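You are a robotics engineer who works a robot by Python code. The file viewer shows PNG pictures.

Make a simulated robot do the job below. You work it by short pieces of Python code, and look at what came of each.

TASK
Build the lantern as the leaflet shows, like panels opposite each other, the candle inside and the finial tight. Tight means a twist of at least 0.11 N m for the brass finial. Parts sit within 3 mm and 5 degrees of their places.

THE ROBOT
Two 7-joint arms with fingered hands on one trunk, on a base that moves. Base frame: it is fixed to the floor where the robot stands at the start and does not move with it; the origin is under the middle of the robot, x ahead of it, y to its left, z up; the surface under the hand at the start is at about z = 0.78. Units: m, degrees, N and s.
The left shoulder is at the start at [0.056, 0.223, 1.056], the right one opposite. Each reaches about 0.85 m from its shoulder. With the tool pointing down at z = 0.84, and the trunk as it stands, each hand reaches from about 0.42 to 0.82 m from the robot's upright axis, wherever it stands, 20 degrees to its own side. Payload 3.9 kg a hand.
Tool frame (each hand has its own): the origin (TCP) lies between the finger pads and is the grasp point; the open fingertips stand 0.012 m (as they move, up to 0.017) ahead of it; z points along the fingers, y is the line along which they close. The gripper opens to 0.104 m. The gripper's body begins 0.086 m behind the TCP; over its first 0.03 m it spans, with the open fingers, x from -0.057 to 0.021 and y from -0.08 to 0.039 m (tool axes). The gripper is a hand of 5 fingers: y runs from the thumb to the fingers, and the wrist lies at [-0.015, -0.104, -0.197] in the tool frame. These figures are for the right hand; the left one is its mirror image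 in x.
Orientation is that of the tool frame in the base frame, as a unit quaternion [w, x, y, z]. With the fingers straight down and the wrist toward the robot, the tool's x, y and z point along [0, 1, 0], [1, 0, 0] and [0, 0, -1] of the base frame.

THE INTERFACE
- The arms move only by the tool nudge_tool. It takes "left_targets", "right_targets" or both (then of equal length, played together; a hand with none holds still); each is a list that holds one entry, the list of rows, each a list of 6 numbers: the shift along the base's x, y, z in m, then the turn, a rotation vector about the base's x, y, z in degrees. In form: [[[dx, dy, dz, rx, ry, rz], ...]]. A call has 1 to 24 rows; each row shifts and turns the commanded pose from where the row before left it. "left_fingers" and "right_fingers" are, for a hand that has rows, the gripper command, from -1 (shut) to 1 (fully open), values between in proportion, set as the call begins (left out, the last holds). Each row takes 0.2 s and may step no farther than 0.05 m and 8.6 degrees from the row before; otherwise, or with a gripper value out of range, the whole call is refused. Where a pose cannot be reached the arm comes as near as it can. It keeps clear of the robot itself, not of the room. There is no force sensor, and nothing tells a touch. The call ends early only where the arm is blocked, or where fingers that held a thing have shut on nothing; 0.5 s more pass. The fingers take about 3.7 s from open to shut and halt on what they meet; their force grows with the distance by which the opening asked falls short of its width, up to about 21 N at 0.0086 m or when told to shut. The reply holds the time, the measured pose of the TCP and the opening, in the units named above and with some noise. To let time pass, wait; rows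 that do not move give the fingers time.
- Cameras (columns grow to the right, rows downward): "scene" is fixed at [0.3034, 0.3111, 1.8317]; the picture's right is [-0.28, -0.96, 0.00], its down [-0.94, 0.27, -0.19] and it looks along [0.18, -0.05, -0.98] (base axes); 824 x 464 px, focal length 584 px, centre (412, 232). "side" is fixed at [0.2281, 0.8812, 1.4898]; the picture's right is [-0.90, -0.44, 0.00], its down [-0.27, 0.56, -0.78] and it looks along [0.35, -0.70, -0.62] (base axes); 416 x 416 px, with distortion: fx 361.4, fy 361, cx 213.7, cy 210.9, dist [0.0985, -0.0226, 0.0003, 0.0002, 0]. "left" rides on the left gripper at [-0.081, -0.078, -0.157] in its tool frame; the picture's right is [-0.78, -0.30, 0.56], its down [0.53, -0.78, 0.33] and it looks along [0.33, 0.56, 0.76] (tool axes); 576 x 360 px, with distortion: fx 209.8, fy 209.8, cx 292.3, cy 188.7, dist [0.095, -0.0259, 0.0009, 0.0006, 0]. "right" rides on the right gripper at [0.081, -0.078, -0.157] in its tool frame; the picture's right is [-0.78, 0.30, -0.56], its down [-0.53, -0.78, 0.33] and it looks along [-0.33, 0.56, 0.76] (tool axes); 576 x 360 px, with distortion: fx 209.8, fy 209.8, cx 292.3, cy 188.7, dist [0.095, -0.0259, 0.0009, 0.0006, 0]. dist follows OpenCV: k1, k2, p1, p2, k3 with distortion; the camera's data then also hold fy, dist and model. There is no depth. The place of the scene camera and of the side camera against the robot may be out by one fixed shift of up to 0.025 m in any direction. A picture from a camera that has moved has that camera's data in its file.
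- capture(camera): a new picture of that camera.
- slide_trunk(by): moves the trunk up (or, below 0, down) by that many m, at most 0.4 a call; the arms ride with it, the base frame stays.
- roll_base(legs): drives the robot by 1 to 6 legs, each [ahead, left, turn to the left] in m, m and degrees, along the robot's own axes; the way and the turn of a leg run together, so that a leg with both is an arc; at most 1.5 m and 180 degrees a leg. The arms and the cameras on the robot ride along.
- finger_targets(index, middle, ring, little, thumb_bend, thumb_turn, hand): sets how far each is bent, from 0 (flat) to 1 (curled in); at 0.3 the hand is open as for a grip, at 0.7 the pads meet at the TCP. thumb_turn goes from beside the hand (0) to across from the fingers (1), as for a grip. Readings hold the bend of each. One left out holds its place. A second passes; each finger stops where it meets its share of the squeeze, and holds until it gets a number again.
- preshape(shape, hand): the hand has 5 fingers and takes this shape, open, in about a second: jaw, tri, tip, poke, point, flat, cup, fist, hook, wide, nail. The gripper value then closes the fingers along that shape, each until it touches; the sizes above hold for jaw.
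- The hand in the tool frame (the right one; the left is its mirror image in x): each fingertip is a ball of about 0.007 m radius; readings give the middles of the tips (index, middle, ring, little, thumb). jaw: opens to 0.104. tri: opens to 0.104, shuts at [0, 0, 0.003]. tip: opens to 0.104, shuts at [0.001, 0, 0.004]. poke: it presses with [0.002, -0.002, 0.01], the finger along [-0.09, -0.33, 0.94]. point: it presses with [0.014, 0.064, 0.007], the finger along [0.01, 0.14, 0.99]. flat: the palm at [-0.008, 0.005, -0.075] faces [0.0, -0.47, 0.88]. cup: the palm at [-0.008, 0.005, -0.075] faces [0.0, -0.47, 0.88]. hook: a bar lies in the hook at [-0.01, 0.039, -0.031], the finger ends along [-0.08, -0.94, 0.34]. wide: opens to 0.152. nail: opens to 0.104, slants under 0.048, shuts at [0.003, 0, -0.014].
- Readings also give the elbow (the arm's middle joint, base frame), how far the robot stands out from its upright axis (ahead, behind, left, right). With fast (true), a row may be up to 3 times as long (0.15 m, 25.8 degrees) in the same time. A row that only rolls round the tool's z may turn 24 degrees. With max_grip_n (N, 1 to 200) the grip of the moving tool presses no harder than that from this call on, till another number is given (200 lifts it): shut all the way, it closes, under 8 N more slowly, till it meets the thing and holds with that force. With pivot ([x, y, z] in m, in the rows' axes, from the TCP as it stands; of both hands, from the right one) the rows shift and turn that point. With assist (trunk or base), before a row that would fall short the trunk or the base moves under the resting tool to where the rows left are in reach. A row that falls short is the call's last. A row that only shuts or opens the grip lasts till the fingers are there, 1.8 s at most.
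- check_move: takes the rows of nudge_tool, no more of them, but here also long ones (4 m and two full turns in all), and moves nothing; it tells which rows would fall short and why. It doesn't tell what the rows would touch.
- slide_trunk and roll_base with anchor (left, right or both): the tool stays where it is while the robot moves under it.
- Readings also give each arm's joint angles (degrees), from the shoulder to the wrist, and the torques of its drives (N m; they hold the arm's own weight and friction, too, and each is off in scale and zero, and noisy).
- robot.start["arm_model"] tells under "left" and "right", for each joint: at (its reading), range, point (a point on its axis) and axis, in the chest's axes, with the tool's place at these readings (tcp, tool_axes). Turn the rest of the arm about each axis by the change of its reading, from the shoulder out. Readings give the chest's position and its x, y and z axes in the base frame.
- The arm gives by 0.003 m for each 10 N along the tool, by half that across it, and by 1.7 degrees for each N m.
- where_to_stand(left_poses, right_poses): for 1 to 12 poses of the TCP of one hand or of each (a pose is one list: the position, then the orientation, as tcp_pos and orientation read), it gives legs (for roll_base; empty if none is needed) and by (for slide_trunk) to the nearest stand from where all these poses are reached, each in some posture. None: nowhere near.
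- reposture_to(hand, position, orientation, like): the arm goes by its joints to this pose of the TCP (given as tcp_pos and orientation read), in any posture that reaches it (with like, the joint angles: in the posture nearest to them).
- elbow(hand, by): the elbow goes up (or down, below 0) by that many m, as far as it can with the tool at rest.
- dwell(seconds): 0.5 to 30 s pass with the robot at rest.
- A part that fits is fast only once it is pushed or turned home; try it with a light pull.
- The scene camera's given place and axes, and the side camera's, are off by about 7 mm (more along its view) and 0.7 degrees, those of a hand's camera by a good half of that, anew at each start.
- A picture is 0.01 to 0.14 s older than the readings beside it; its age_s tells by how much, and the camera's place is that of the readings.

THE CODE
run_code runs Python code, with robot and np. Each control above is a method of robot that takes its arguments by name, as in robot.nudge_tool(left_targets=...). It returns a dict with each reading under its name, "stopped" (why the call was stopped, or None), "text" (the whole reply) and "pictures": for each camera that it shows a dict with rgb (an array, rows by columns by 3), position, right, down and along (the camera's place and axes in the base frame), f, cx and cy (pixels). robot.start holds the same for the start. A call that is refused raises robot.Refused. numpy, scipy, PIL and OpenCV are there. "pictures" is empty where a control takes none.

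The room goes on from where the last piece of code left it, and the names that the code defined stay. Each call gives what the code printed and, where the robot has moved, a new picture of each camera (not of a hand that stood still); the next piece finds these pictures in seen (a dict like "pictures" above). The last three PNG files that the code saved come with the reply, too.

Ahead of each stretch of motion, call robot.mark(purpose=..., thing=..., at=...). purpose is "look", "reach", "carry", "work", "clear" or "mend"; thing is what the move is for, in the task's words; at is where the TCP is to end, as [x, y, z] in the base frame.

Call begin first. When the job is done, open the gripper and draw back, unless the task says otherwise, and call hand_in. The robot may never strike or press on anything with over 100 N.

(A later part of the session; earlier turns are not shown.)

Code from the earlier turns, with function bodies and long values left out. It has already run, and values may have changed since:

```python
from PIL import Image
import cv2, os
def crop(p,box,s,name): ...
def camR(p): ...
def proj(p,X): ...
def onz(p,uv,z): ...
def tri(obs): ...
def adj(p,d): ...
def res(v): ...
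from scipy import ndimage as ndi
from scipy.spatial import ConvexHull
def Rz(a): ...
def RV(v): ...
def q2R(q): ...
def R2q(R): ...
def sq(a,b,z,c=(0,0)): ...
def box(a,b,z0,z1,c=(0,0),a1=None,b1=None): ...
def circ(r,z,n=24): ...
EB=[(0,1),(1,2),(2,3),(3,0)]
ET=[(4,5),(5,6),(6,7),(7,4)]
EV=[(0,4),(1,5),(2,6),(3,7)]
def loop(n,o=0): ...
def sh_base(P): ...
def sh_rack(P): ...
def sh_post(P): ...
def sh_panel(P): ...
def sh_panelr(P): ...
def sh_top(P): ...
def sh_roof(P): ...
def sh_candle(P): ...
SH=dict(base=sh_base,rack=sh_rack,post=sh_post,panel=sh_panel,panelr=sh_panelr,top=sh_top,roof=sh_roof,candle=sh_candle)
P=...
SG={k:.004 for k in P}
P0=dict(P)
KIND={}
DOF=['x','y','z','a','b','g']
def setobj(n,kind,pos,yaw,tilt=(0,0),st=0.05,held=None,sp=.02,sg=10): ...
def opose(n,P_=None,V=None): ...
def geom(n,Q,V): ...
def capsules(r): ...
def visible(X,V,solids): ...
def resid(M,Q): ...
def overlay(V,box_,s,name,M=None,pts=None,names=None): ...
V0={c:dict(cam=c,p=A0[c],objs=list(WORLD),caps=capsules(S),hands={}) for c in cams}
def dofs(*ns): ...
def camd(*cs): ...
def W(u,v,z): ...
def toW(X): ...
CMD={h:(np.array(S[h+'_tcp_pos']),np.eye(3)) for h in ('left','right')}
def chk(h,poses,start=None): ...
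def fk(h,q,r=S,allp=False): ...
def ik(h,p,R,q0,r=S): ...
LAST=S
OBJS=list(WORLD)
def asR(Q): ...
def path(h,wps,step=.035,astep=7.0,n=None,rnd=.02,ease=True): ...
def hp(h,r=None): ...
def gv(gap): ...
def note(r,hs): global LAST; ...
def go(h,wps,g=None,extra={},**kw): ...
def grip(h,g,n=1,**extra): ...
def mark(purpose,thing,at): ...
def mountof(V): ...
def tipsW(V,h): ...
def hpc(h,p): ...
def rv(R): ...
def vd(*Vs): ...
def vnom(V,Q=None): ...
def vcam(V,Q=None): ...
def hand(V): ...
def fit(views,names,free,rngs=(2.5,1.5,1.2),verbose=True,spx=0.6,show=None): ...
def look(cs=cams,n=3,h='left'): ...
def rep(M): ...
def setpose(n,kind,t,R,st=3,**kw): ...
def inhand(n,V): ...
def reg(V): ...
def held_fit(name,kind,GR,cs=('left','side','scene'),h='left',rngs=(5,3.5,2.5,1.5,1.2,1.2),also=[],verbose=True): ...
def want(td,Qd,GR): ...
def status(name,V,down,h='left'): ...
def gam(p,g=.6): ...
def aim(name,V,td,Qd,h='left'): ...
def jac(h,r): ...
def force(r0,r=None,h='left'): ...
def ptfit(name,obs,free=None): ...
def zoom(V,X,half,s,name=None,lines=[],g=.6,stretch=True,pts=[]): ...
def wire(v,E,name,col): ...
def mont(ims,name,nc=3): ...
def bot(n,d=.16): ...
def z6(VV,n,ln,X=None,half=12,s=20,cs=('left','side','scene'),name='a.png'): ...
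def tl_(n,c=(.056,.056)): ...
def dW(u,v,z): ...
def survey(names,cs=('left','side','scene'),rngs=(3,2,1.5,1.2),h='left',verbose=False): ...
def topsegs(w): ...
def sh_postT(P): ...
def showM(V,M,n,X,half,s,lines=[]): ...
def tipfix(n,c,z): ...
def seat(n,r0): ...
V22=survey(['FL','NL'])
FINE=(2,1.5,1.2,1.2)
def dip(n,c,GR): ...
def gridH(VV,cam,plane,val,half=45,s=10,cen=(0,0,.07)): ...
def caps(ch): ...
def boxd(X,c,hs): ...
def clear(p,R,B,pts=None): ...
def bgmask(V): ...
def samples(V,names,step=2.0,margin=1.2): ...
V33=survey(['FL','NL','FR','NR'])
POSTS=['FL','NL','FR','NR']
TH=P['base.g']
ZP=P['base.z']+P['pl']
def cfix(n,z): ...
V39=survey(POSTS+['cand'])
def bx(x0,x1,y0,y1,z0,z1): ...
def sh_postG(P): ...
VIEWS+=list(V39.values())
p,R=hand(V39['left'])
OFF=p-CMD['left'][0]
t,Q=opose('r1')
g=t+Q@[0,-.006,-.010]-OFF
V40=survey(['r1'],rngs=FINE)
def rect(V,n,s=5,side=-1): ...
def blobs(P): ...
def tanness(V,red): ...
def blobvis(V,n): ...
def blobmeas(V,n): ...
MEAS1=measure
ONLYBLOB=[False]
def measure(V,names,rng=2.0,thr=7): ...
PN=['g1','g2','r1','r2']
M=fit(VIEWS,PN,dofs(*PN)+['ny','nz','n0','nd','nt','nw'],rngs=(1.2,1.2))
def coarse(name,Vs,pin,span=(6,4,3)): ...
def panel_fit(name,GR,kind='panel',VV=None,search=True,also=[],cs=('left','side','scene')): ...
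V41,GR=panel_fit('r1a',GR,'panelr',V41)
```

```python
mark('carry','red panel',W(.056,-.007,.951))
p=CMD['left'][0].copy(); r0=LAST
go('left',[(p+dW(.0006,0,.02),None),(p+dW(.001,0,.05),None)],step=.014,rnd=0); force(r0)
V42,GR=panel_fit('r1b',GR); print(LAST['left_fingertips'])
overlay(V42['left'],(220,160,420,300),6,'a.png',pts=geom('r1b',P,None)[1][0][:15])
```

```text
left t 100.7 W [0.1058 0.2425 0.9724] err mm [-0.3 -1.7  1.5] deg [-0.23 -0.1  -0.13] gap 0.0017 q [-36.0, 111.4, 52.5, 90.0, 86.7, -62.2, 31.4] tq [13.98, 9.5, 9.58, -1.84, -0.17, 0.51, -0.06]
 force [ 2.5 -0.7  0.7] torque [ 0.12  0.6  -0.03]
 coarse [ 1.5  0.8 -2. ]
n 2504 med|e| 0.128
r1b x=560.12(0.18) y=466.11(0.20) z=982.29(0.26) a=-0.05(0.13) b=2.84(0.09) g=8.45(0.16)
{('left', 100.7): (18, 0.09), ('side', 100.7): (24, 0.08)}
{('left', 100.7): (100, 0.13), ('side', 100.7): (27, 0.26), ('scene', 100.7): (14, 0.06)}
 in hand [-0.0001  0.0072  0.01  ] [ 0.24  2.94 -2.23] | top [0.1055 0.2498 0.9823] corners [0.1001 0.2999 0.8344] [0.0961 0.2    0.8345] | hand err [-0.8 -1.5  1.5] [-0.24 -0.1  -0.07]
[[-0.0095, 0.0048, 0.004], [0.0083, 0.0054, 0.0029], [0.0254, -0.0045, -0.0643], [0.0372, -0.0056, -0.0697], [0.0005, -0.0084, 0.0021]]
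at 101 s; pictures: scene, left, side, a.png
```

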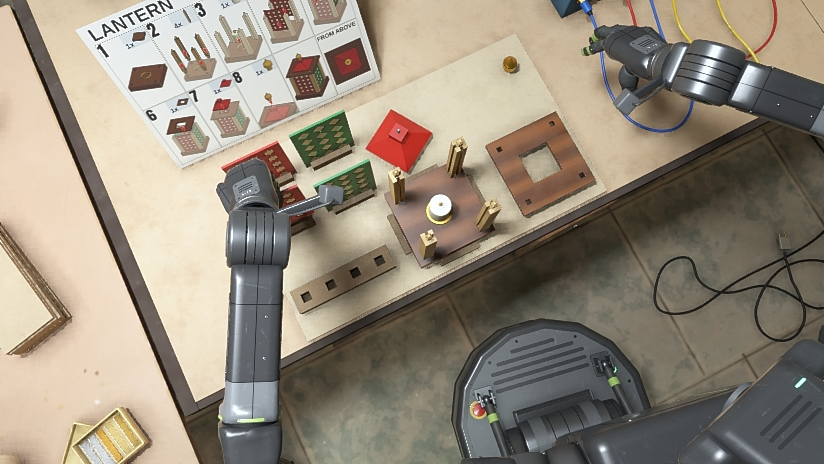

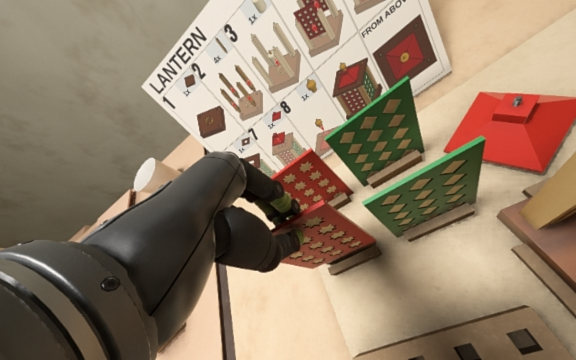

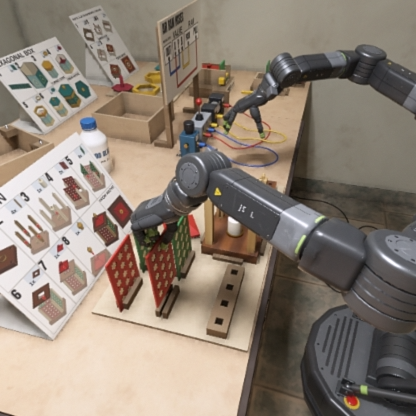

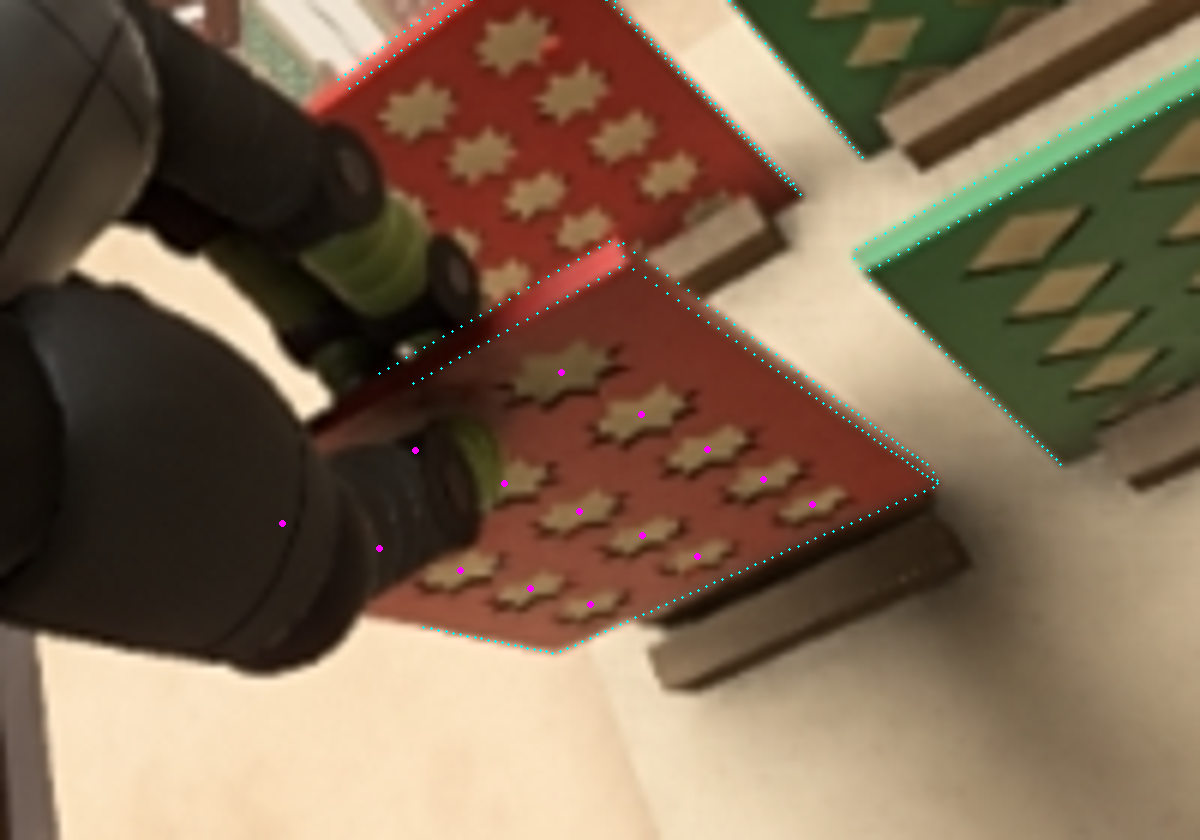

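```python
p,R=want(W(.056,0,ZP+.015+P['nh']),TH,GR); p=p-dW(-.0005,-.001,.002)
wps=[(W(.085,.235,1.10),R),(W(.07,.16,1.14),R),(np.r_[p[:2],1.14],R),(p,R)]
r=chk('left',wps)
if r.get('every row is in reach') is not None or 'every row is in reach' in r['text']:
    go('left',wps,step=.035,rnd=.01)
    V43,GR=panel_fit('r1c',GR,also=POSTS); print(LAST['left_fingertips'])
    overlay(V43['left'],(220,160,420,300),6,'a.png',pts=geom('r1c',P,None)[1][0][:15])
```

```text
every row is in reach
left fingertips at the last pose, as now bent (base frame): [[0.567, 0.197, 1.112], [0.564, 0.215, 1.113], [0.546, 0.227, 1.18], [0.542, 0.239, 1.185], [0.551, 0.203, 1.113]]
left t 103.6 W [ 0.0545 -0.0081  1.1161] err mm [-2.5 -2.4  1.7] deg [ 0.21 -0.03  0.1 ] gap 0.0017 q [-29.1, 142.8, 63.7, 93.3, 93.9, -77.5, 64.0] tq [15.89, 3.09, 7.46, -3.95, -0.61, 0.36, 0.06]
 coarse [-1.5  0.   0. ]
n 2221 med|e| 0.147
r1c x=555.94(0.26) y=210.54(0.31) z=1126.93(0.52) a=0.07(0.14) b=0.06(0.09) g=10.74(0.16)
{('left', 103.6): (18, 0.05), ('side', 103.6): (2, 0.27)}
{('left', 103.6): (100, 0.18), ('side', 103.6): (30, 0.09), ('scene', 103.6): (20, 0.17)}
 in hand [-0.0004  0.007   0.0105] [ 0.07  3.09 -2.42] | top [ 0.0537 -0.0005  1.1269] corners [0.0535 0.0496 0.979 ] [ 0.0535 -0.0504  0.9789] | hand err [-2.5 -1.3  2.1] [ 0.24 -0.09  0.18]
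   FL [0.0559 0.0559 0.9637]
   NL [-0.056   0.0559  0.9633]
   FR [ 0.0556 -0.056   0.9636]
   NR [-0.0561 -0.0561  0.9634]
[[-0.0095, 0.0048, 0.004], [0.0083, 0.0054, 0.0029], [0.0254, -0.0045, -0.0643], [0.0372, -0.0056, -0.0697], [0.0005, -0.0084, 0.0021]]
at 104 s; pictures: scene, left, side, a.png
```

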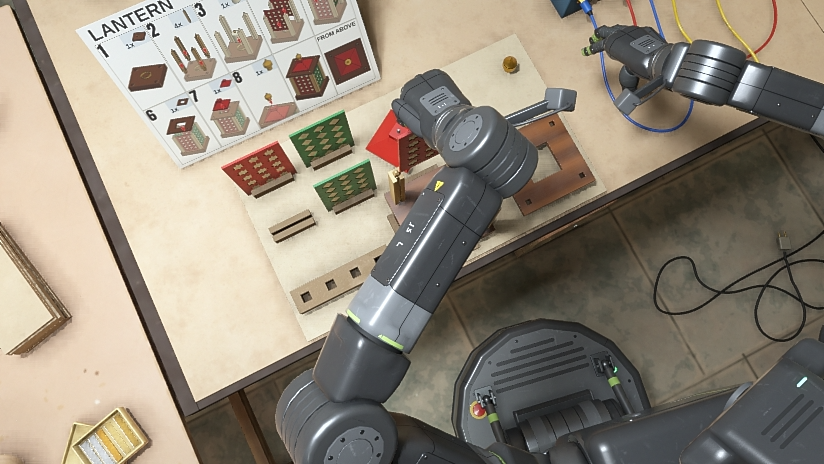

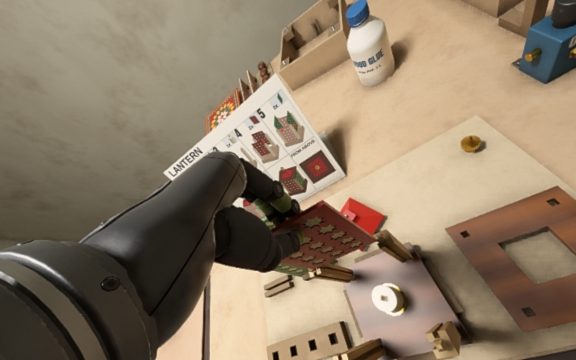

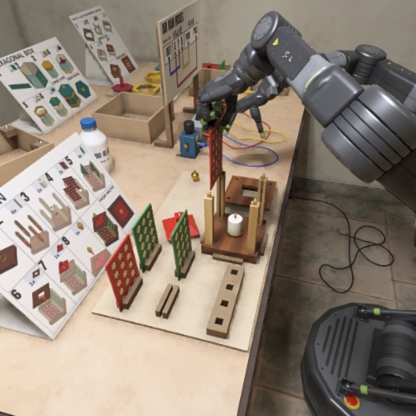

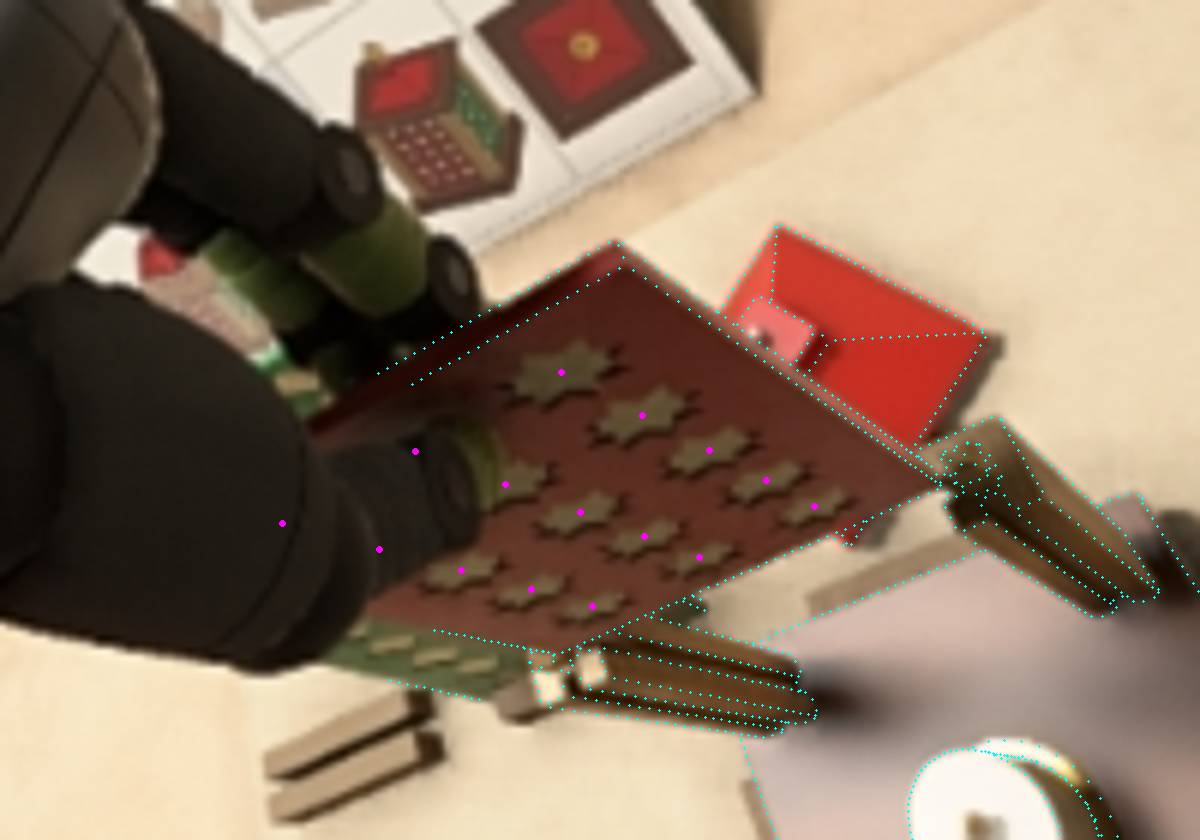

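```python
def pfix(n,a,b,z):
    "shift and yaw that bring the panel's lower edge between posts a (on its +y side) and b, z over the post tops"
    t,Q=opose(n); m=t+Q@[0,0,-P['nh']]; A,B=opose(a)[0],opose(b)[0]; d=(A+B)/2-m; d[2]=ZP+z-m[2]
    e=A-B; y=Q[:,1]; yaw=np.degrees(np.arctan2(y[0]*e[1]-y[1]*e[0],y[:2]@e[:2])); l=Q.T@d
    print(' fix across %.2f along %.2f down %.2f mm yaw %.2f'%(1000*(Q[:2,0]@d[:2]),1000*(Q[:2,1]@d[:2]),-1000*d[2],yaw)); return d,yaw,Q[:2,0]@d[:2],Q[:2,1]@d[:2]
def pshow(VV,n,a,b):
    t,Q=opose(n); Ls=wire(box(.004,.1,-.148,-.13),EB+EV,n,'cyan')+sum([wire(sh_postG(P)[0][0],loop(12),k,'lime') for k in (a,b)],[])
    X=[(k,t+Q@[0,y,-.148]) for k,y in (('left',.05),('left',-.05),('side',.05),('side',-.05),('scene',.05))]
    mont([zoom(VV[k],x,13,12) for k,x in X]+[zoom(VV[k],x,13,12,lines=Ls) for k,x in X],'a.png',5)
d,yaw,_,_=pfix('r1c','FL','FR',.003)
go('left',[(CMD['left'][0]+d*[.6,.6,1],None)],n=3); r0=LAST
V44,GR=panel_fit('r1d',GR,also=POSTS,search=False); d,yaw,ex,ey=pfix('r1d','FL','FR',-.002); pshow(V44,'r1d','FL','FR')
```

```text
fix across 2.18 along 0.33 down 12.61 mm yaw -0.15
left t 104.7 W [ 0.0584 -0.0084  1.1033] err mm [ 0.1 -2.4  1.5] deg [0.12 0.05 0.1 ] gap 0.0017 q [-29.9, 142.4, 62.9, 94.6, 92.9, -76.2, 65.2] tq [16.53, 3.84, 7.49, -3.82, -0.64, 0.32, 0.08]
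n 2168 med|e| 0.148
r1d x=558.17(0.27) y=210.78(0.31) z=1114.26(0.54) a=-0.08(0.15) b=0.17(0.09) g=10.76(0.16)
{('left', 104.7): (18, 0.05), ('side', 104.7): (2, 0.12)}
{('left', 104.7): (101, 0.18), ('side', 104.7): (26, 0.24), ('scene', 104.7): (16, 0.11)}
 in hand [-0.0005  0.0069  0.0107] [ 0.1   3.16 -2.38] | top [ 0.0559 -0.0007  1.1143] corners [0.0555 0.0491 0.9662] [ 0.0555 -0.0509  0.9663] | hand err [-1.5 -1.7  1.9] [ 0.06 -0.06  0.16]
   FL [0.0558 0.0559 0.9638]
   NL [-0.056   0.0564  0.9636]
   FR [ 0.0557 -0.0557  0.9633]
   NR [-0.0561 -0.0558  0.963 ]
 fix across 0.26 along 1.06 down 4.94 mm yaw -0.09
at 105 s; pictures: scene, left, side, a.png
```

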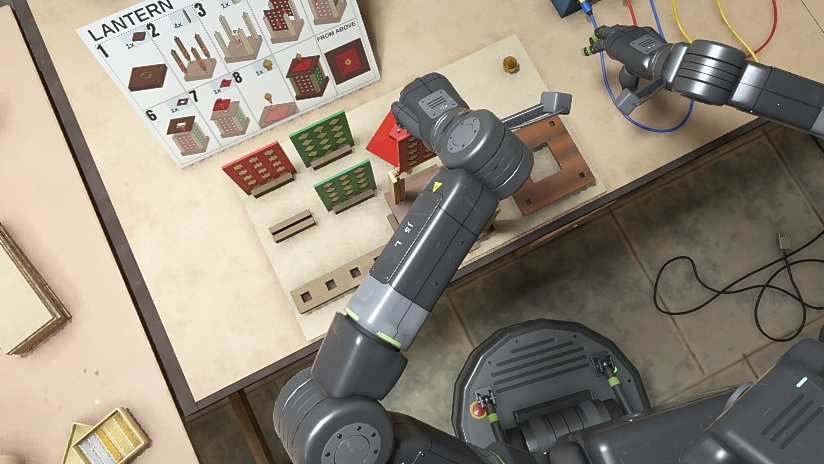

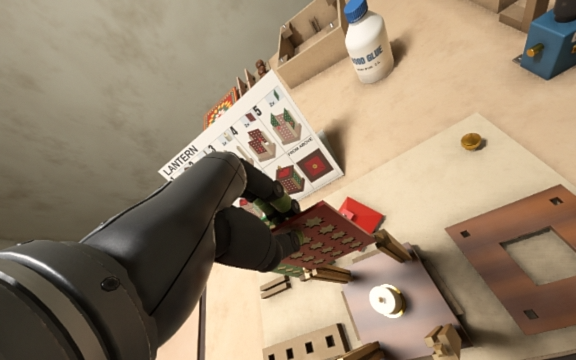

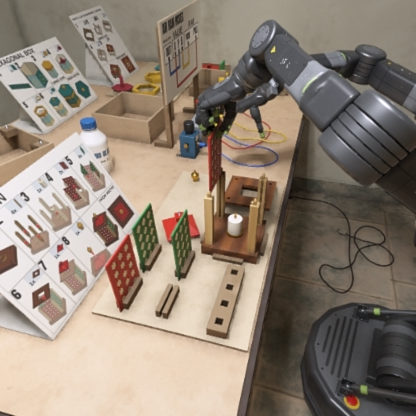

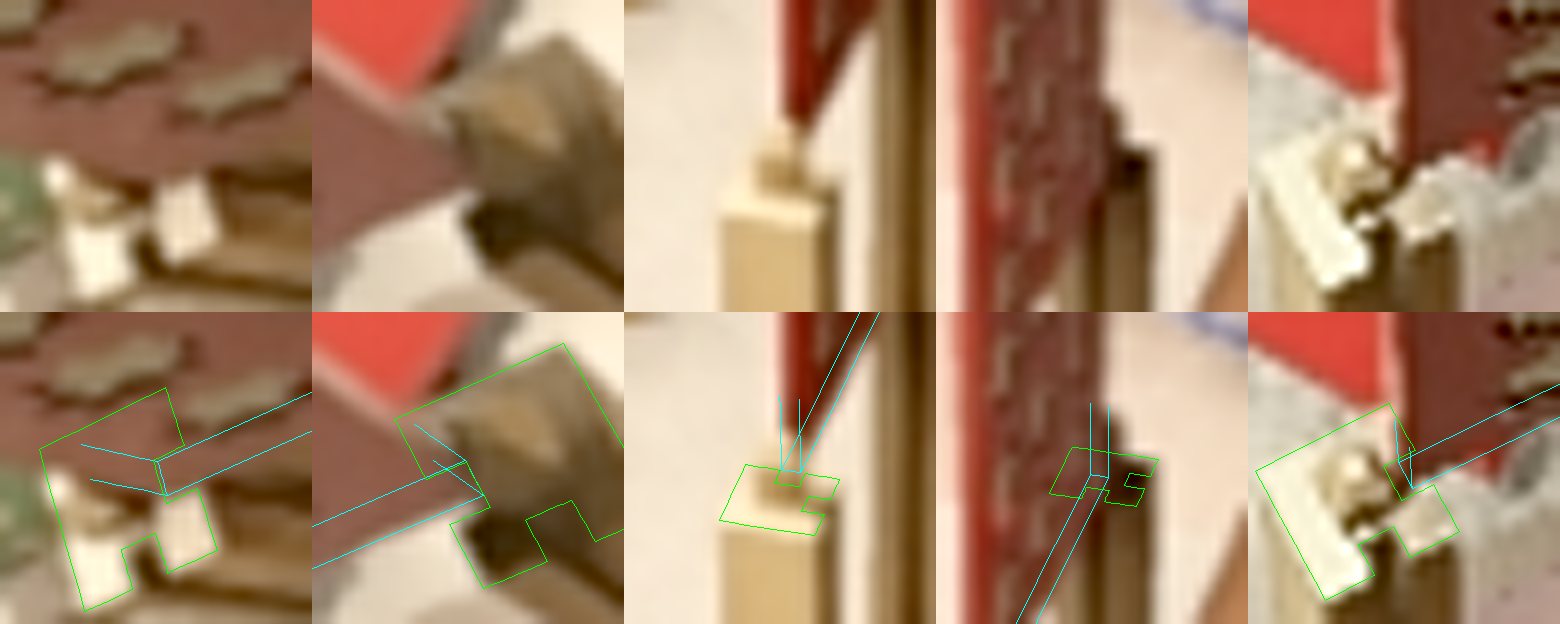

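```python
go('left',[(CMD['left'][0]+d*[.8,.8,.2],None),(CMD['left'][0]+d*[.8,.8,1.05],None)],n=3,rnd=0,ease=False); F=force(r0)
V45,GR=panel_fit('r1e',GR,also=POSTS,search=False); d,yaw,ex,ey=pfix('r1e','FL','FR',-.002); pshow(V45,'r1e','FL','FR')
```

```text
left t 105.6 W [ 0.0585 -0.0066  1.0988] err mm [-0.1 -1.5  2.2] deg [0.12 0.05 0.1 ] gap 0.0016 q [-30.1, 142.0, 62.5, 95.2, 92.4, -75.7, 65.4] tq [15.85, 3.21, 7.42, -3.71, -0.6, 0.34, 0.09]
 force [ 0.2  0.6 -0.9] torque [-0.16 -0.03 -0.09]
n 2180 med|e| 0.141
r1e x=559.01(0.27) y=212.60(0.31) z=1109.90(0.53) a=-0.22(0.15) b=0.32(0.09) g=10.87(0.16)
{('left', 105.6): (18, 0.08), ('side', 105.6): (2, 0.22)}
{('left', 105.6): (101, 0.18), ('side', 105.6): (23, 0.05), ('scene', 105.6): (17, 0.1)}
 in hand [-0.0007  0.007   0.0108] [-0.14  3.28 -2.27] | top [0.0571 0.0009 1.1099] corners [0.0562 0.0503 0.9617] [ 0.0564 -0.0497  0.9621] | hand err [-0.3 -0.9  2.5] [ 0.16 -0.02  0.18]
   FL [0.0559 0.0563 0.9638]
   NL [-0.0562  0.0567  0.9638]
   FR [ 0.0558 -0.0559  0.9631]
   NR [-0.0559 -0.0561  0.9633]
 fix across -0.41 along -0.16 down 0.58 mm yaw -0.14
at 106 s; pictures: scene, left, side, a.png
```

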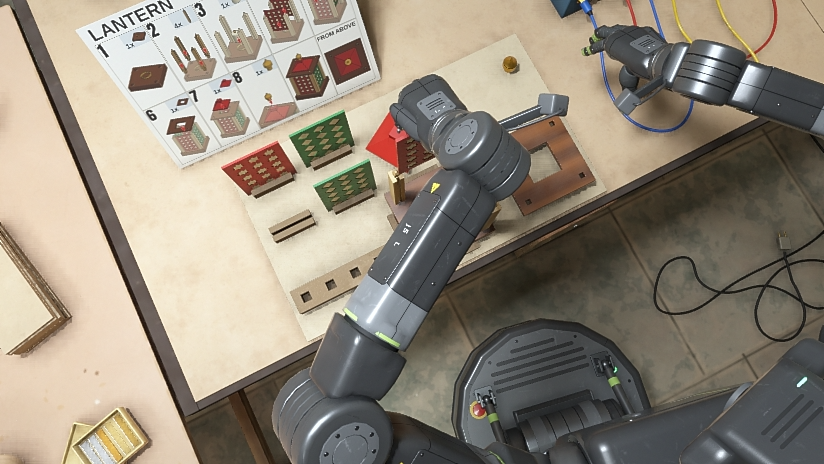

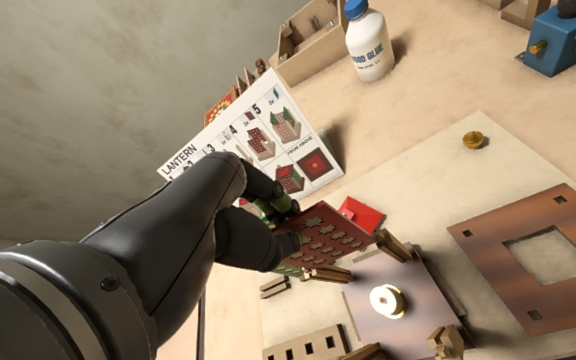

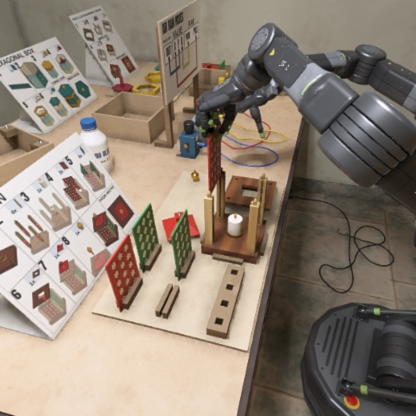

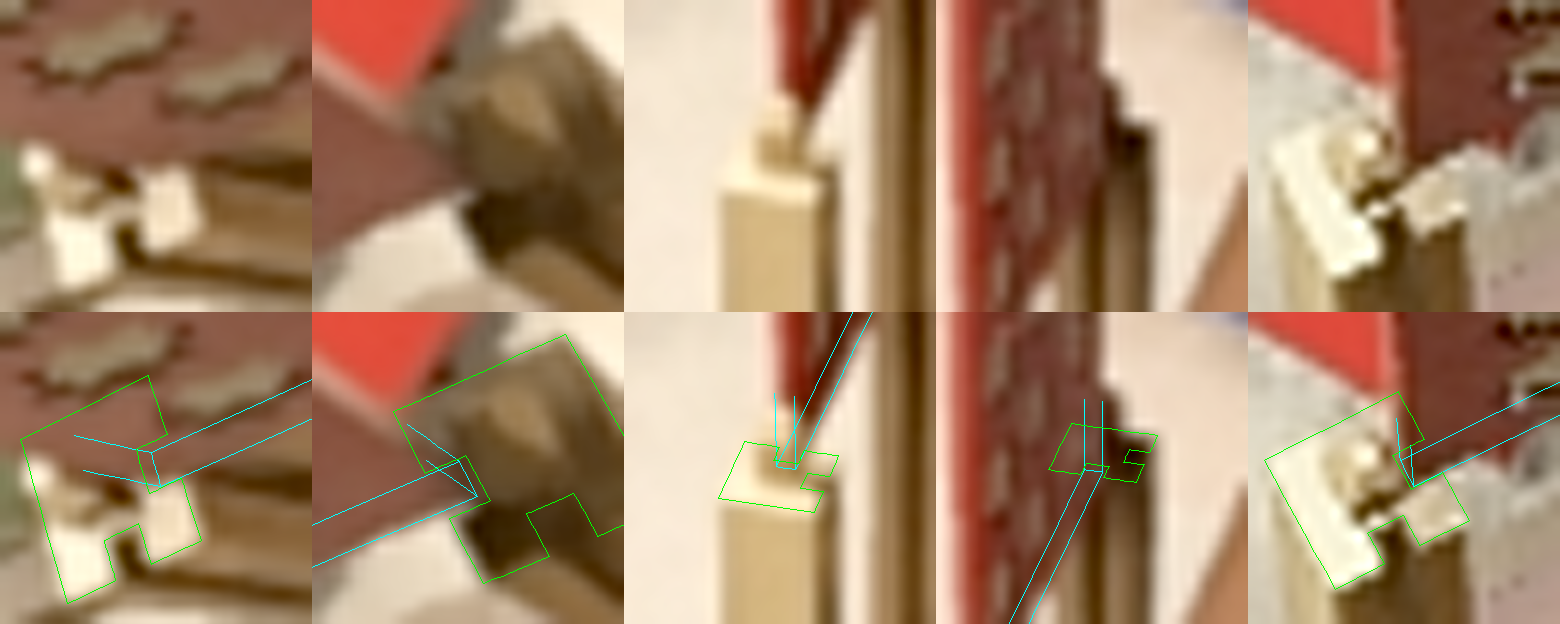

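```python
go('left',[(CMD['left'][0]+dW(-.0004,-.0002,-.004),None)],n=2,ease=False); F=force(r0)
G0=GR; V46,GR=panel_fit('r1f',GR,also=POSTS,search=False)
if F[2]>-2 and abs(rv(GR[1]@G0[1].T)[0])<.6:
    go('left',[(CMD['left'][0]+dW(-.0004,-.0003,-.06),None)],step=.012); F=force(r0)
    V47,GR=panel_fit('r1g',GR,also=POSTS,search=False)
    overlay(V47['left'],(220,160,460,320),5,'a.png')
```

```text
left t 106.4 W [ 0.0589 -0.0077  1.0942] err mm [ 0.8 -2.2  1.6] deg [0.12 0.05 0.1 ] gap 0.0016 q [-30.3, 141.9, 62.3, 95.8, 92.1, -75.3, 66.0] tq [15.91, 4.11, 7.6, -3.77, -0.56, 0.29, 0.04]
 force [ 0.2 -0.5 -0.4] torque [0.1  0.09 0.02]
n 2169 med|e| 0.141
r1f x=558.60(0.27) y=212.31(0.30) z=1105.05(0.53) a=-0.21(0.14) b=0.16(0.09) g=10.82(0.16)
{('left', 106.4): (18, 0.05), ('side', 106.4): (2, 0.21)}
{('left', 106.4): (104, 0.17), ('side', 106.4): (21, 0.11), ('scene', 106.4): (15, 0.07)}
 in hand [-0.0004  0.0071  0.0103] [-0.11  3.21 -2.32] | top [0.0566 0.0007 1.105 ] corners [0.0562 0.0501 0.9569] [ 0.0563 -0.0499  0.9572] | hand err [-0.7 -1.1  2.2] [ 0.14 -0.11  0.17]
   FL [0.0559 0.0562 0.9635]
   NL [-0.0562  0.0569  0.9639]
   FR [ 0.0558 -0.0559  0.9628]
   NR [-0.0561 -0.0561  0.9632]
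left t 108.0 W [ 0.0579 -0.0073  1.0349] err mm [ 0.  -1.7  2.3] deg [0.12 0.05 0.1 ] gap 0.0017 q [-34.7, 139.8, 59.9, 102.6, 85.3, -71.0, 73.0] tq [16.3, 3.19, 7.89, -3.58, -0.65, 0.27, 0.05]
 force [-0.9  0.9  0.1] torque [-0.11 -0.13 -0.09]
n 2072 med|e| 0.138
r1g x=559.28(0.42) y=212.28(0.44) z=1045.77(0.99) a=-0.02(0.15) b=0.50(0.14) g=10.93(0.25)
{('left', 108.0): (18, 0.06)}
{('left', 108.0): (70, 0.2), ('side', 108.0): (8, 0.36), ('scene', 108.0): (13, 0.11)}
 in hand [-0.0002  0.0071  0.0099] [ 0.19  3.45 -2.18] | top [0.0573 0.0005 1.0458] corners [0.0558 0.0505 0.8978] [ 0.0562 -0.0495  0.8978] | hand err [ 0.2 -0.9  3.3] [ 0.04 -0.01  0.14]
   FL [0.0558 0.0558 0.9637]
   NL [-0.0564  0.0571  0.9642]
   FR [ 0.0563 -0.0556  0.9631]
   NR [-0.0561 -0.0558  0.9635]
at 108 s; pictures: scene, left, side, a.png
```

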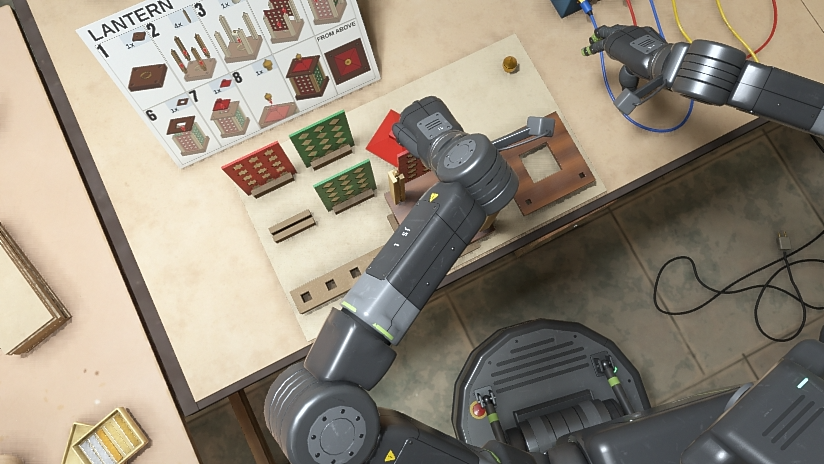

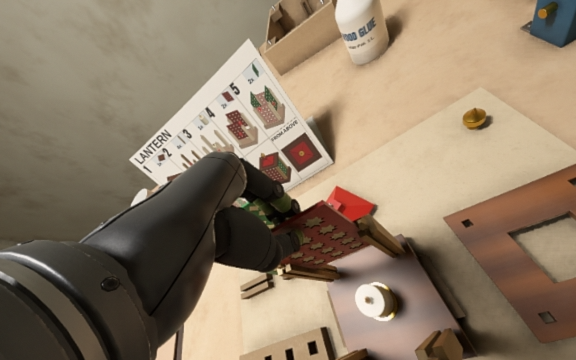

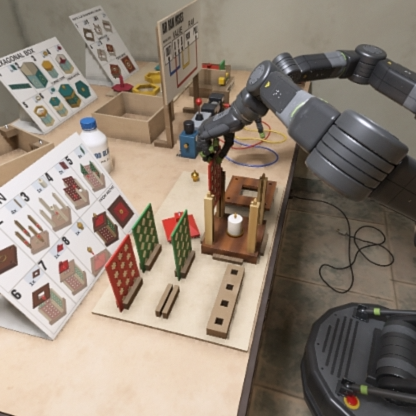

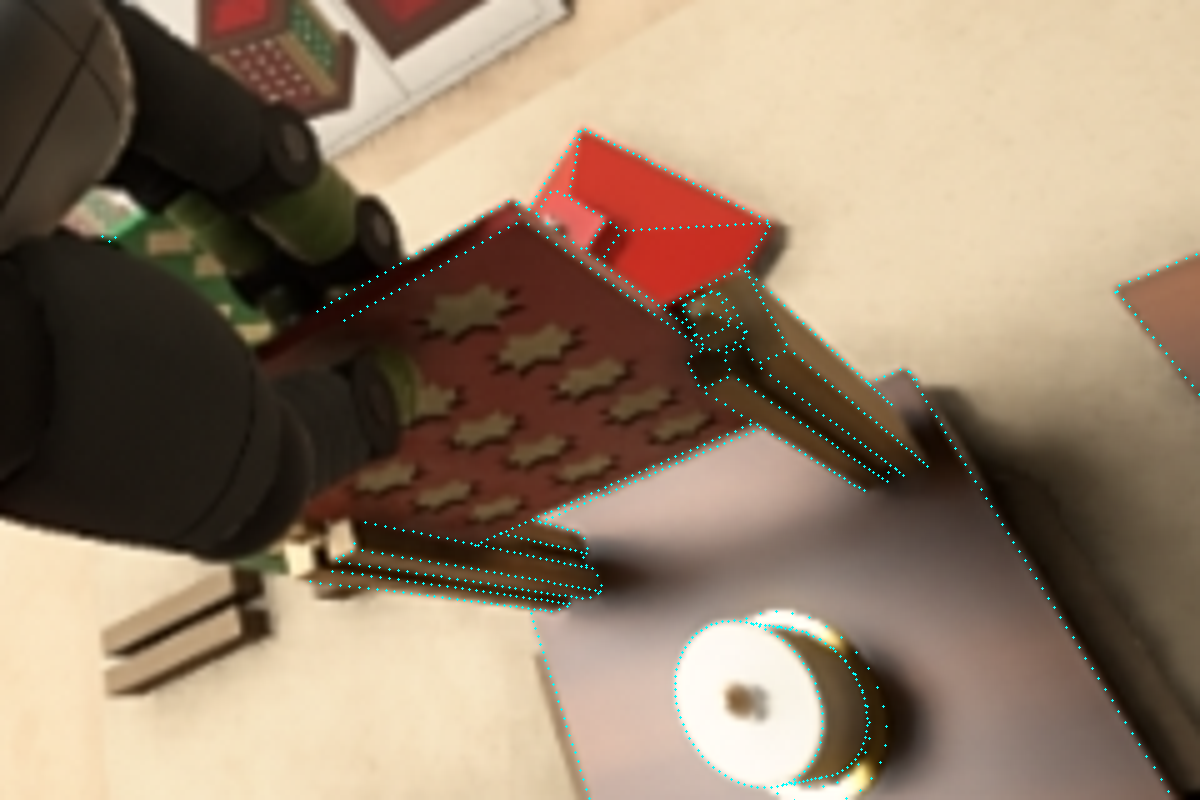

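```python
go('left',[(CMD['left'][0]+dW(-.0008,-.0003,-.078),None)],step=.014); r1_=LAST; F=force(r0)
if F[2]>-2.5:
    go('left',[(CMD['left'][0]+dW(0,0,-.0078),None)],n=2,ease=False); F=force(r1_)
V48,GR=panel_fit('r1h',GR,also=POSTS,search=False); print(toW(hand(V48['left'])[0]))
mont([zoom(V48['side'],W(.056,.02,.97),25,12),zoom(V48['left'],W(.056,0,.92),60,5)],'a.png')
```

```text
left t 109.8 W [ 0.0558 -0.0081  0.9571] err mm [-1.1 -2.4  2.5] deg [0.12 0.05 0.1 ] gap 0.0006 q [-40.0, 139.1, 54.6, 109.2, 75.5, -65.1, 83.1] tq [16.51, 2.68, 8.02, -2.71, -0.6, 0.15, 0.06]
 force [-3.6  1.9  0.7] torque [-0.23 -0.49 -0.11]
left t 110.5 W [ 0.055  -0.0084  0.9528] err mm [-1.8 -2.8  6. ] deg [ 0.   -0.3   0.02] gap 0.0006 q [-40.5, 139.1, 54.2, 109.5, 74.5, -64.6, 83.9] tq [13.44, 3.5, 5.97, -2.25, -0.18, 0.06, -0.04]
 force [ 2.1 -1.3 -6.2] torque [0.24 0.2  0.07]
n 2147 med|e| 0.135
r1h x=557.21(0.64) y=211.29(1.18) z=961.45(1.45) a=-0.07(0.47) b=-0.11(0.16) g=10.76(0.39)
{('left', 110.5): (12, 0.04)}
{('left', 110.5): (48, 0.14), ('side', 110.5): (8, 0.18), ('scene', 110.5): (11, 0.06)}
 in hand [0.0003 0.0075 0.0092] [ 0.14  3.11 -2.3 ] | top [ 0.0551 -0.      0.9614] corners [0.0554 0.0498 0.8134] [ 0.0554 -0.0502  0.8135] | hand err [-1.7 -1.6  5.4] [ 0.03 -0.29  0.08]
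   FL [0.0553 0.0559 0.964 ]
   NL [-0.0567  0.0572  0.9642]
   FR [ 0.0549 -0.0559  0.964 ]
   NR [-0.0566 -0.0546  0.9641]
[ 0.0556 -0.0075  0.9523]
at 110 s; pictures: scene, left, side, a.png
```

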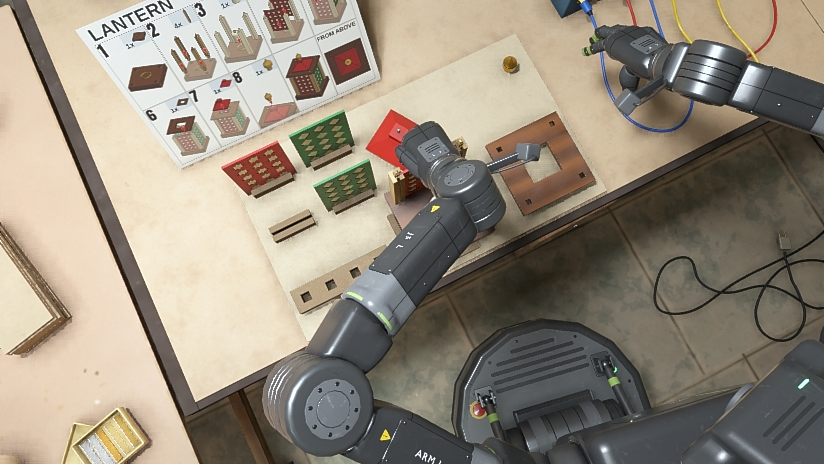

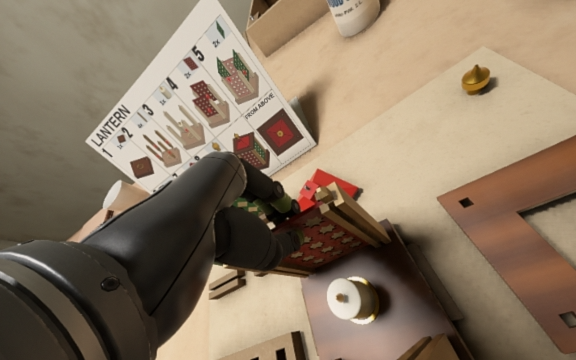

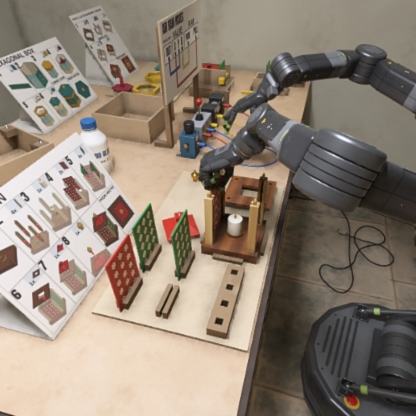

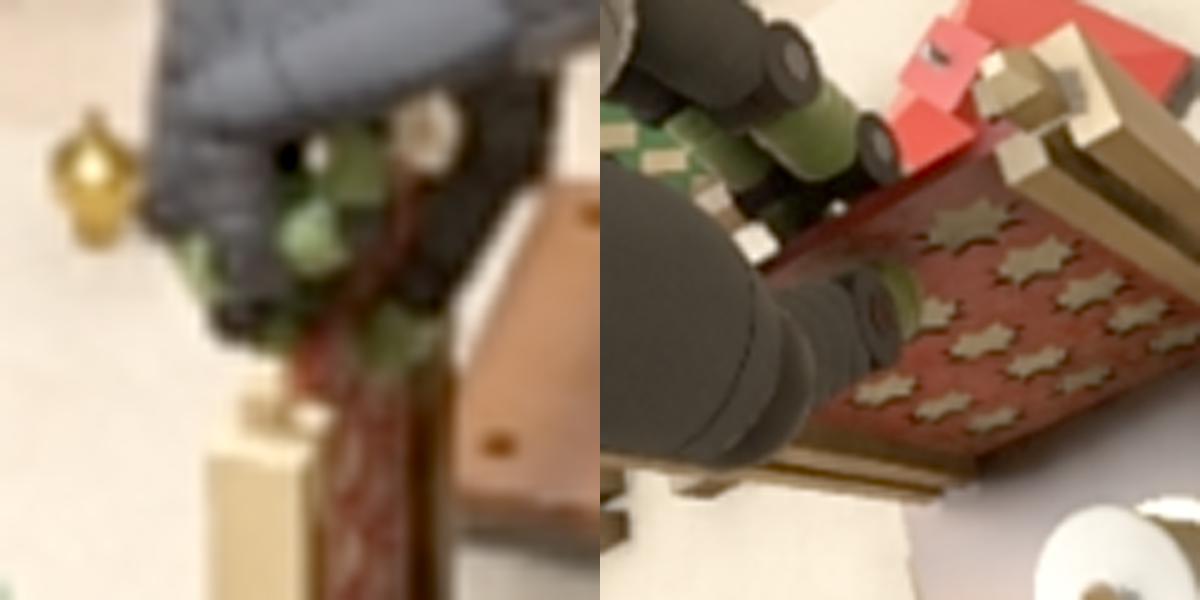

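```python
a=tri([(vcam(V0['scene']),(76,30.5)),(vcam(V0['left']),(157,97.7))])[0]; b=onz(vcam(V0['scene']),(180.5,168),.781); print('leaflet',toW(a),toW(b))
assert toW(b)[0]>.25
mark('clear','red panel',CMD['left'][0]+[0,0,.05])
go('left',[(CMD['left'][0]+dW(0,0,.003),None)],g=gv(.022),n=3)
setobj('RF','panel',W(.056,0,P['base.z']+P['nh']),TH,st=1,sg=2,sp=.002); OBJS.append('RF')
OFF=dW(-.0012,-.0012,.0023)
t,Q=opose('r2'); g=t+Q@[0,-.007,-.010]-OFF
mark('reach','red panel',g)
p=CMD['left'][0].copy(); p[2]=1.005
go('left',[(p,None),(W(.13,.12,1.005),TH),(g+[0,0,.05],TH),(g,TH)],step=.035,rnd=.012)
V49=survey(['r2','RF']+POSTS,rngs=FINE); GR=inhand('r2',V49['left']); print(GR[0],rv(GR[1]))
```

```text
leaflet [0.4502 0.3915 1.0403] [0.3014 0.3929 0.781 ]
left t 113.0 W [ 0.0556 -0.008   0.9519] err mm [-1.3 -2.3  2.1] deg [ 0.14 -0.12  0.19] gap 0.0216 q [-41.3, 138.6, 55.5, 109.5, 74.3, -65.6, 83.4] tq [16.8, 2.7, 7.7, -2.84, -0.61, 0.12, -0.06]
left t 116.8 W [0.2002 0.2422 0.9209] err mm [-1.4 -2.   0.6] deg [ 0.09 -0.07  0.12] gap 0.0215 q [-53.8, 125.5, 55.3, 65.4, 96.2, -50.3, 21.3] tq [18.95, 6.05, 8.19, -2.4, -0.1, 0.5, 0.05]
r2 top [0.2012 0.2499 0.9325] bot [0.1937 0.2499 0.7827] yaw -0.07 {('left', 116.8): (66, 0.14), ('side', 116.8): (30, 0.15), ('scene', 116.8): (20, 0.24)}
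RF top [ 0.0555 -0.0005  0.9609] bot [ 0.0563 -0.0008  0.8109] yaw -0.21 {('scene', 116.8): (86, 0.05)}
FL top [0.0555 0.0558 0.964 ] bot [0.0561 0.056  0.814 ] yaw -89.69 {('side', 116.8): (4, 0.1), ('scene', 116.8): (58, 0.12)}
NL top [-0.0563  0.0561  0.9645] bot [-0.0562  0.0561  0.8145] yaw -0.87 {('scene', 116.8): (47, 0.08)}
FR top [ 0.0556 -0.0556  0.9641] bot [ 0.0558 -0.056   0.8141] yaw -178.86 {('scene', 116.8): (77, 0.18)}
NR top [-0.0562 -0.0558  0.9638] bot [-0.0562 -0.0555  0.8138] yaw 89.17 {('side', 116.8): (2, 0.39), ('scene', 116.8): (74, 0.11)}
hand [0.1983 0.2437 0.9218] err [-3.6 -0.3  1.5] [ 0.04 -0.25  0.2 ]
[0.003  0.0062 0.0107] [-0.0447  3.1106 -0.2686]
at 117 s; pictures: scene, left, side
```

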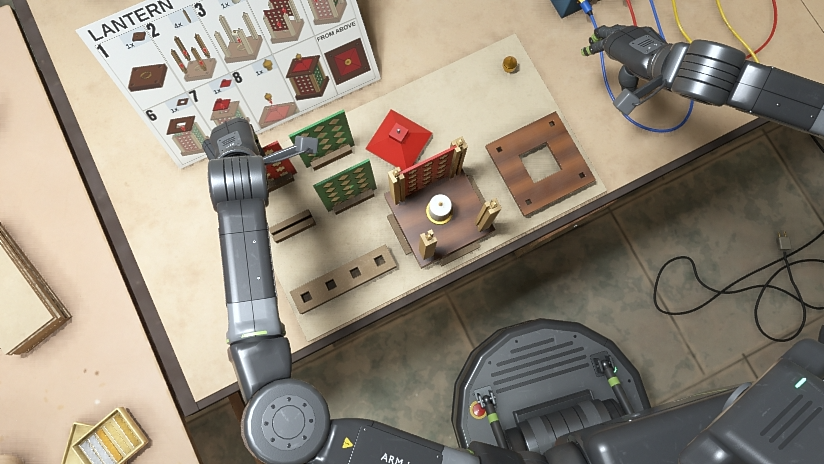

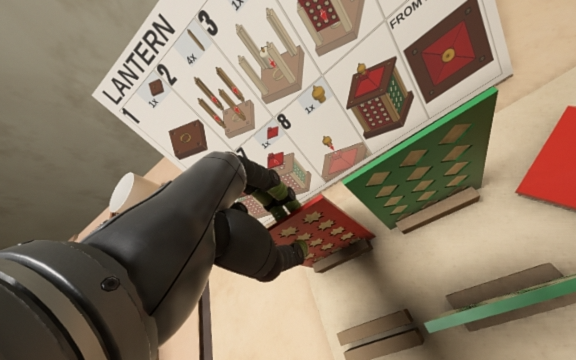

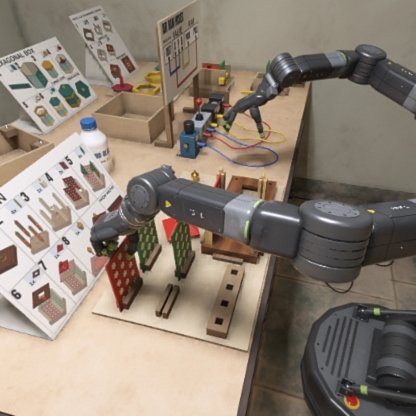

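```python
crop(V49['left']['p'],(230,0,520,215),5,'b.png')
def pick_panel(n,GR,thing,at):
    grip('left',-1,n=1)
    if LAST['left_finger_gap']>.004: grip('left',-1,n=1)
    OBJS.remove(n); mark('carry',thing,at)
    p=CMD['left'][0].copy(); r0=LAST
    go('left',[(p+dW(.0006,0,.02),None),(p+dW(.001,0,.05),None)],step=.014,rnd=0); force(r0)
    return panel_fit(n+'b',(np.r_[-.0002,GR[0][1:]],RV([0,2.8,-1])))
V50,GR=pick_panel('r2',GR,'red panel',W(-.056,-.007,.951))
p,R=want(W(-.056,0,ZP+.015+P['nh']),TH,GR); p=p-dW(-.0007,-.001,.002)
wps=[(W(.17,.24,1.10),R),(W(.10,.18,1.14),R),(np.r_[p[:2],1.14],R),(p,R)]
r=chk('left',wps)
if 'every row is in reach' in r['text']:
    go('left',wps,step=.038,rnd=.01)
    V51,GR=panel_fit('r2c',GR,also=POSTS); d,yaw,ex,ey=pfix('r2c','NL','NR',.003)
    overlay(V51['left'],(220,160,420,300),6,'a.png',pts=geom('r2c',P,None)[1][0][:15])
```

```text
left t 118.1 W [0.2003 0.2421 0.9209] err mm [-1.3 -2.1  0.6] deg [ 0.09 -0.07  0.12] gap 0.0 q [-53.8, 125.5, 55.3, 65.3, 96.2, -50.3, 21.3] tq [18.2, 5.79, 7.79, -2.1, -0.21, 0.51, 0.01]
[0.68, 0.71, 0.97, 0.98, 0.68, 1.0] [[-0.008, 0.0028, 0.0037], [0.0091, 0.0037, 0.0033], [0.025, -0.0072, -0.058], [0.0357, -0.0078, -0.0646], [0.0004, -0.0116, 0.0029]]
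left t 119.7 W [0.2012 0.2416 0.9724] err mm [-1.2 -2.6  2.1] deg [ 0.09 -0.07  0.12] gap 0.0 q [-49.8, 127.5, 56.6, 61.6, 98.9, -56.1, 18.0] tq [19.28, 5.81, 8.17, -1.9, -0.12, 0.6, 0.02]
 force [-1.2 -0.2  1.4] torque [-0.04 -0.14 -0.03]
 coarse [-3.  0. -4.]
n 1902 med|e| 0.123
r2b x=650.15(0.20) y=484.25(0.20) z=983.57(0.27) a=-1.53(0.12) b=1.22(0.10) g=6.92(0.16)
{('left', 119.7): (18, 0.04), ('side', 119.7): (24, 0.12)}
{('left', 119.7): (101, 0.12), ('side', 119.7): (24, 0.54), ('scene', 119.7): (6, 0.42)}
 in hand [-0.0025  0.0073  0.0106] [-1.5   1.45 -4.01] | top [0.1973 0.2508 0.9836] corners [0.1972 0.2969 0.8343] [0.1906 0.1972 0.837 ] | hand err [-3.  -0.5  2.7] [ 0.01 -0.17  0.18]
every row is in reach
left fingertips at the last pose, as now bent (base frame): [[0.456, 0.177, 1.111], [0.454, 0.194, 1.112], [0.44, 0.205, 1.181], [0.435, 0.216, 1.186], [0.441, 0.182, 1.112]]
left t 123.8 W [-0.0532 -0.0078  1.1164] err mm [-0.8 -2.1  2.8] deg [0.06 0.09 0.1 ] gap 0.0 q [-16.4, 140.2, 61.4, 111.6, 101.4, -82.6, 76.1] tq [11.62, 3.51, 6.13, -4.45, -0.63, 0.16, 0.07]
 coarse [ 1.5 -0.4  0. ]
n 2369 med|e| 0.127
r2c x=448.59(0.19) y=189.62(0.26) z=1125.06(0.53) a=0.01(0.13) b=0.00(0.07) g=9.75(0.14)
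{('left', 123.8): (18, 0.09), ('scene', 123.8): (4, 0.21)}
{('left', 123.8): (109, 0.13), ('side', 123.8): (52, 0.33), ('scene', 123.8): (39, 0.12)}
 in hand [-0.0021  0.0066  0.0105] [-1.56  1.44 -5.06] | top [-0.0557 -0.0011  1.1251] corners [-0.0548  0.049   0.9771] [-0.0566 -0.051   0.9771] | hand err [-0.9 -1.4  0.8] [0.06 0.01 0.04]
   FL [0.0556 0.0558 0.9638]
   NL [-0.0561  0.056   0.963 ]
   FR [ 0.0554 -0.0559  0.964 ]
   NR [-0.0562 -0.0562  0.964 ]
 fix across -0.45 along 0.92 down 10.74 mm yaw 0.94
at 124 s; pictures: scene, left, side, b.png, a.png
```

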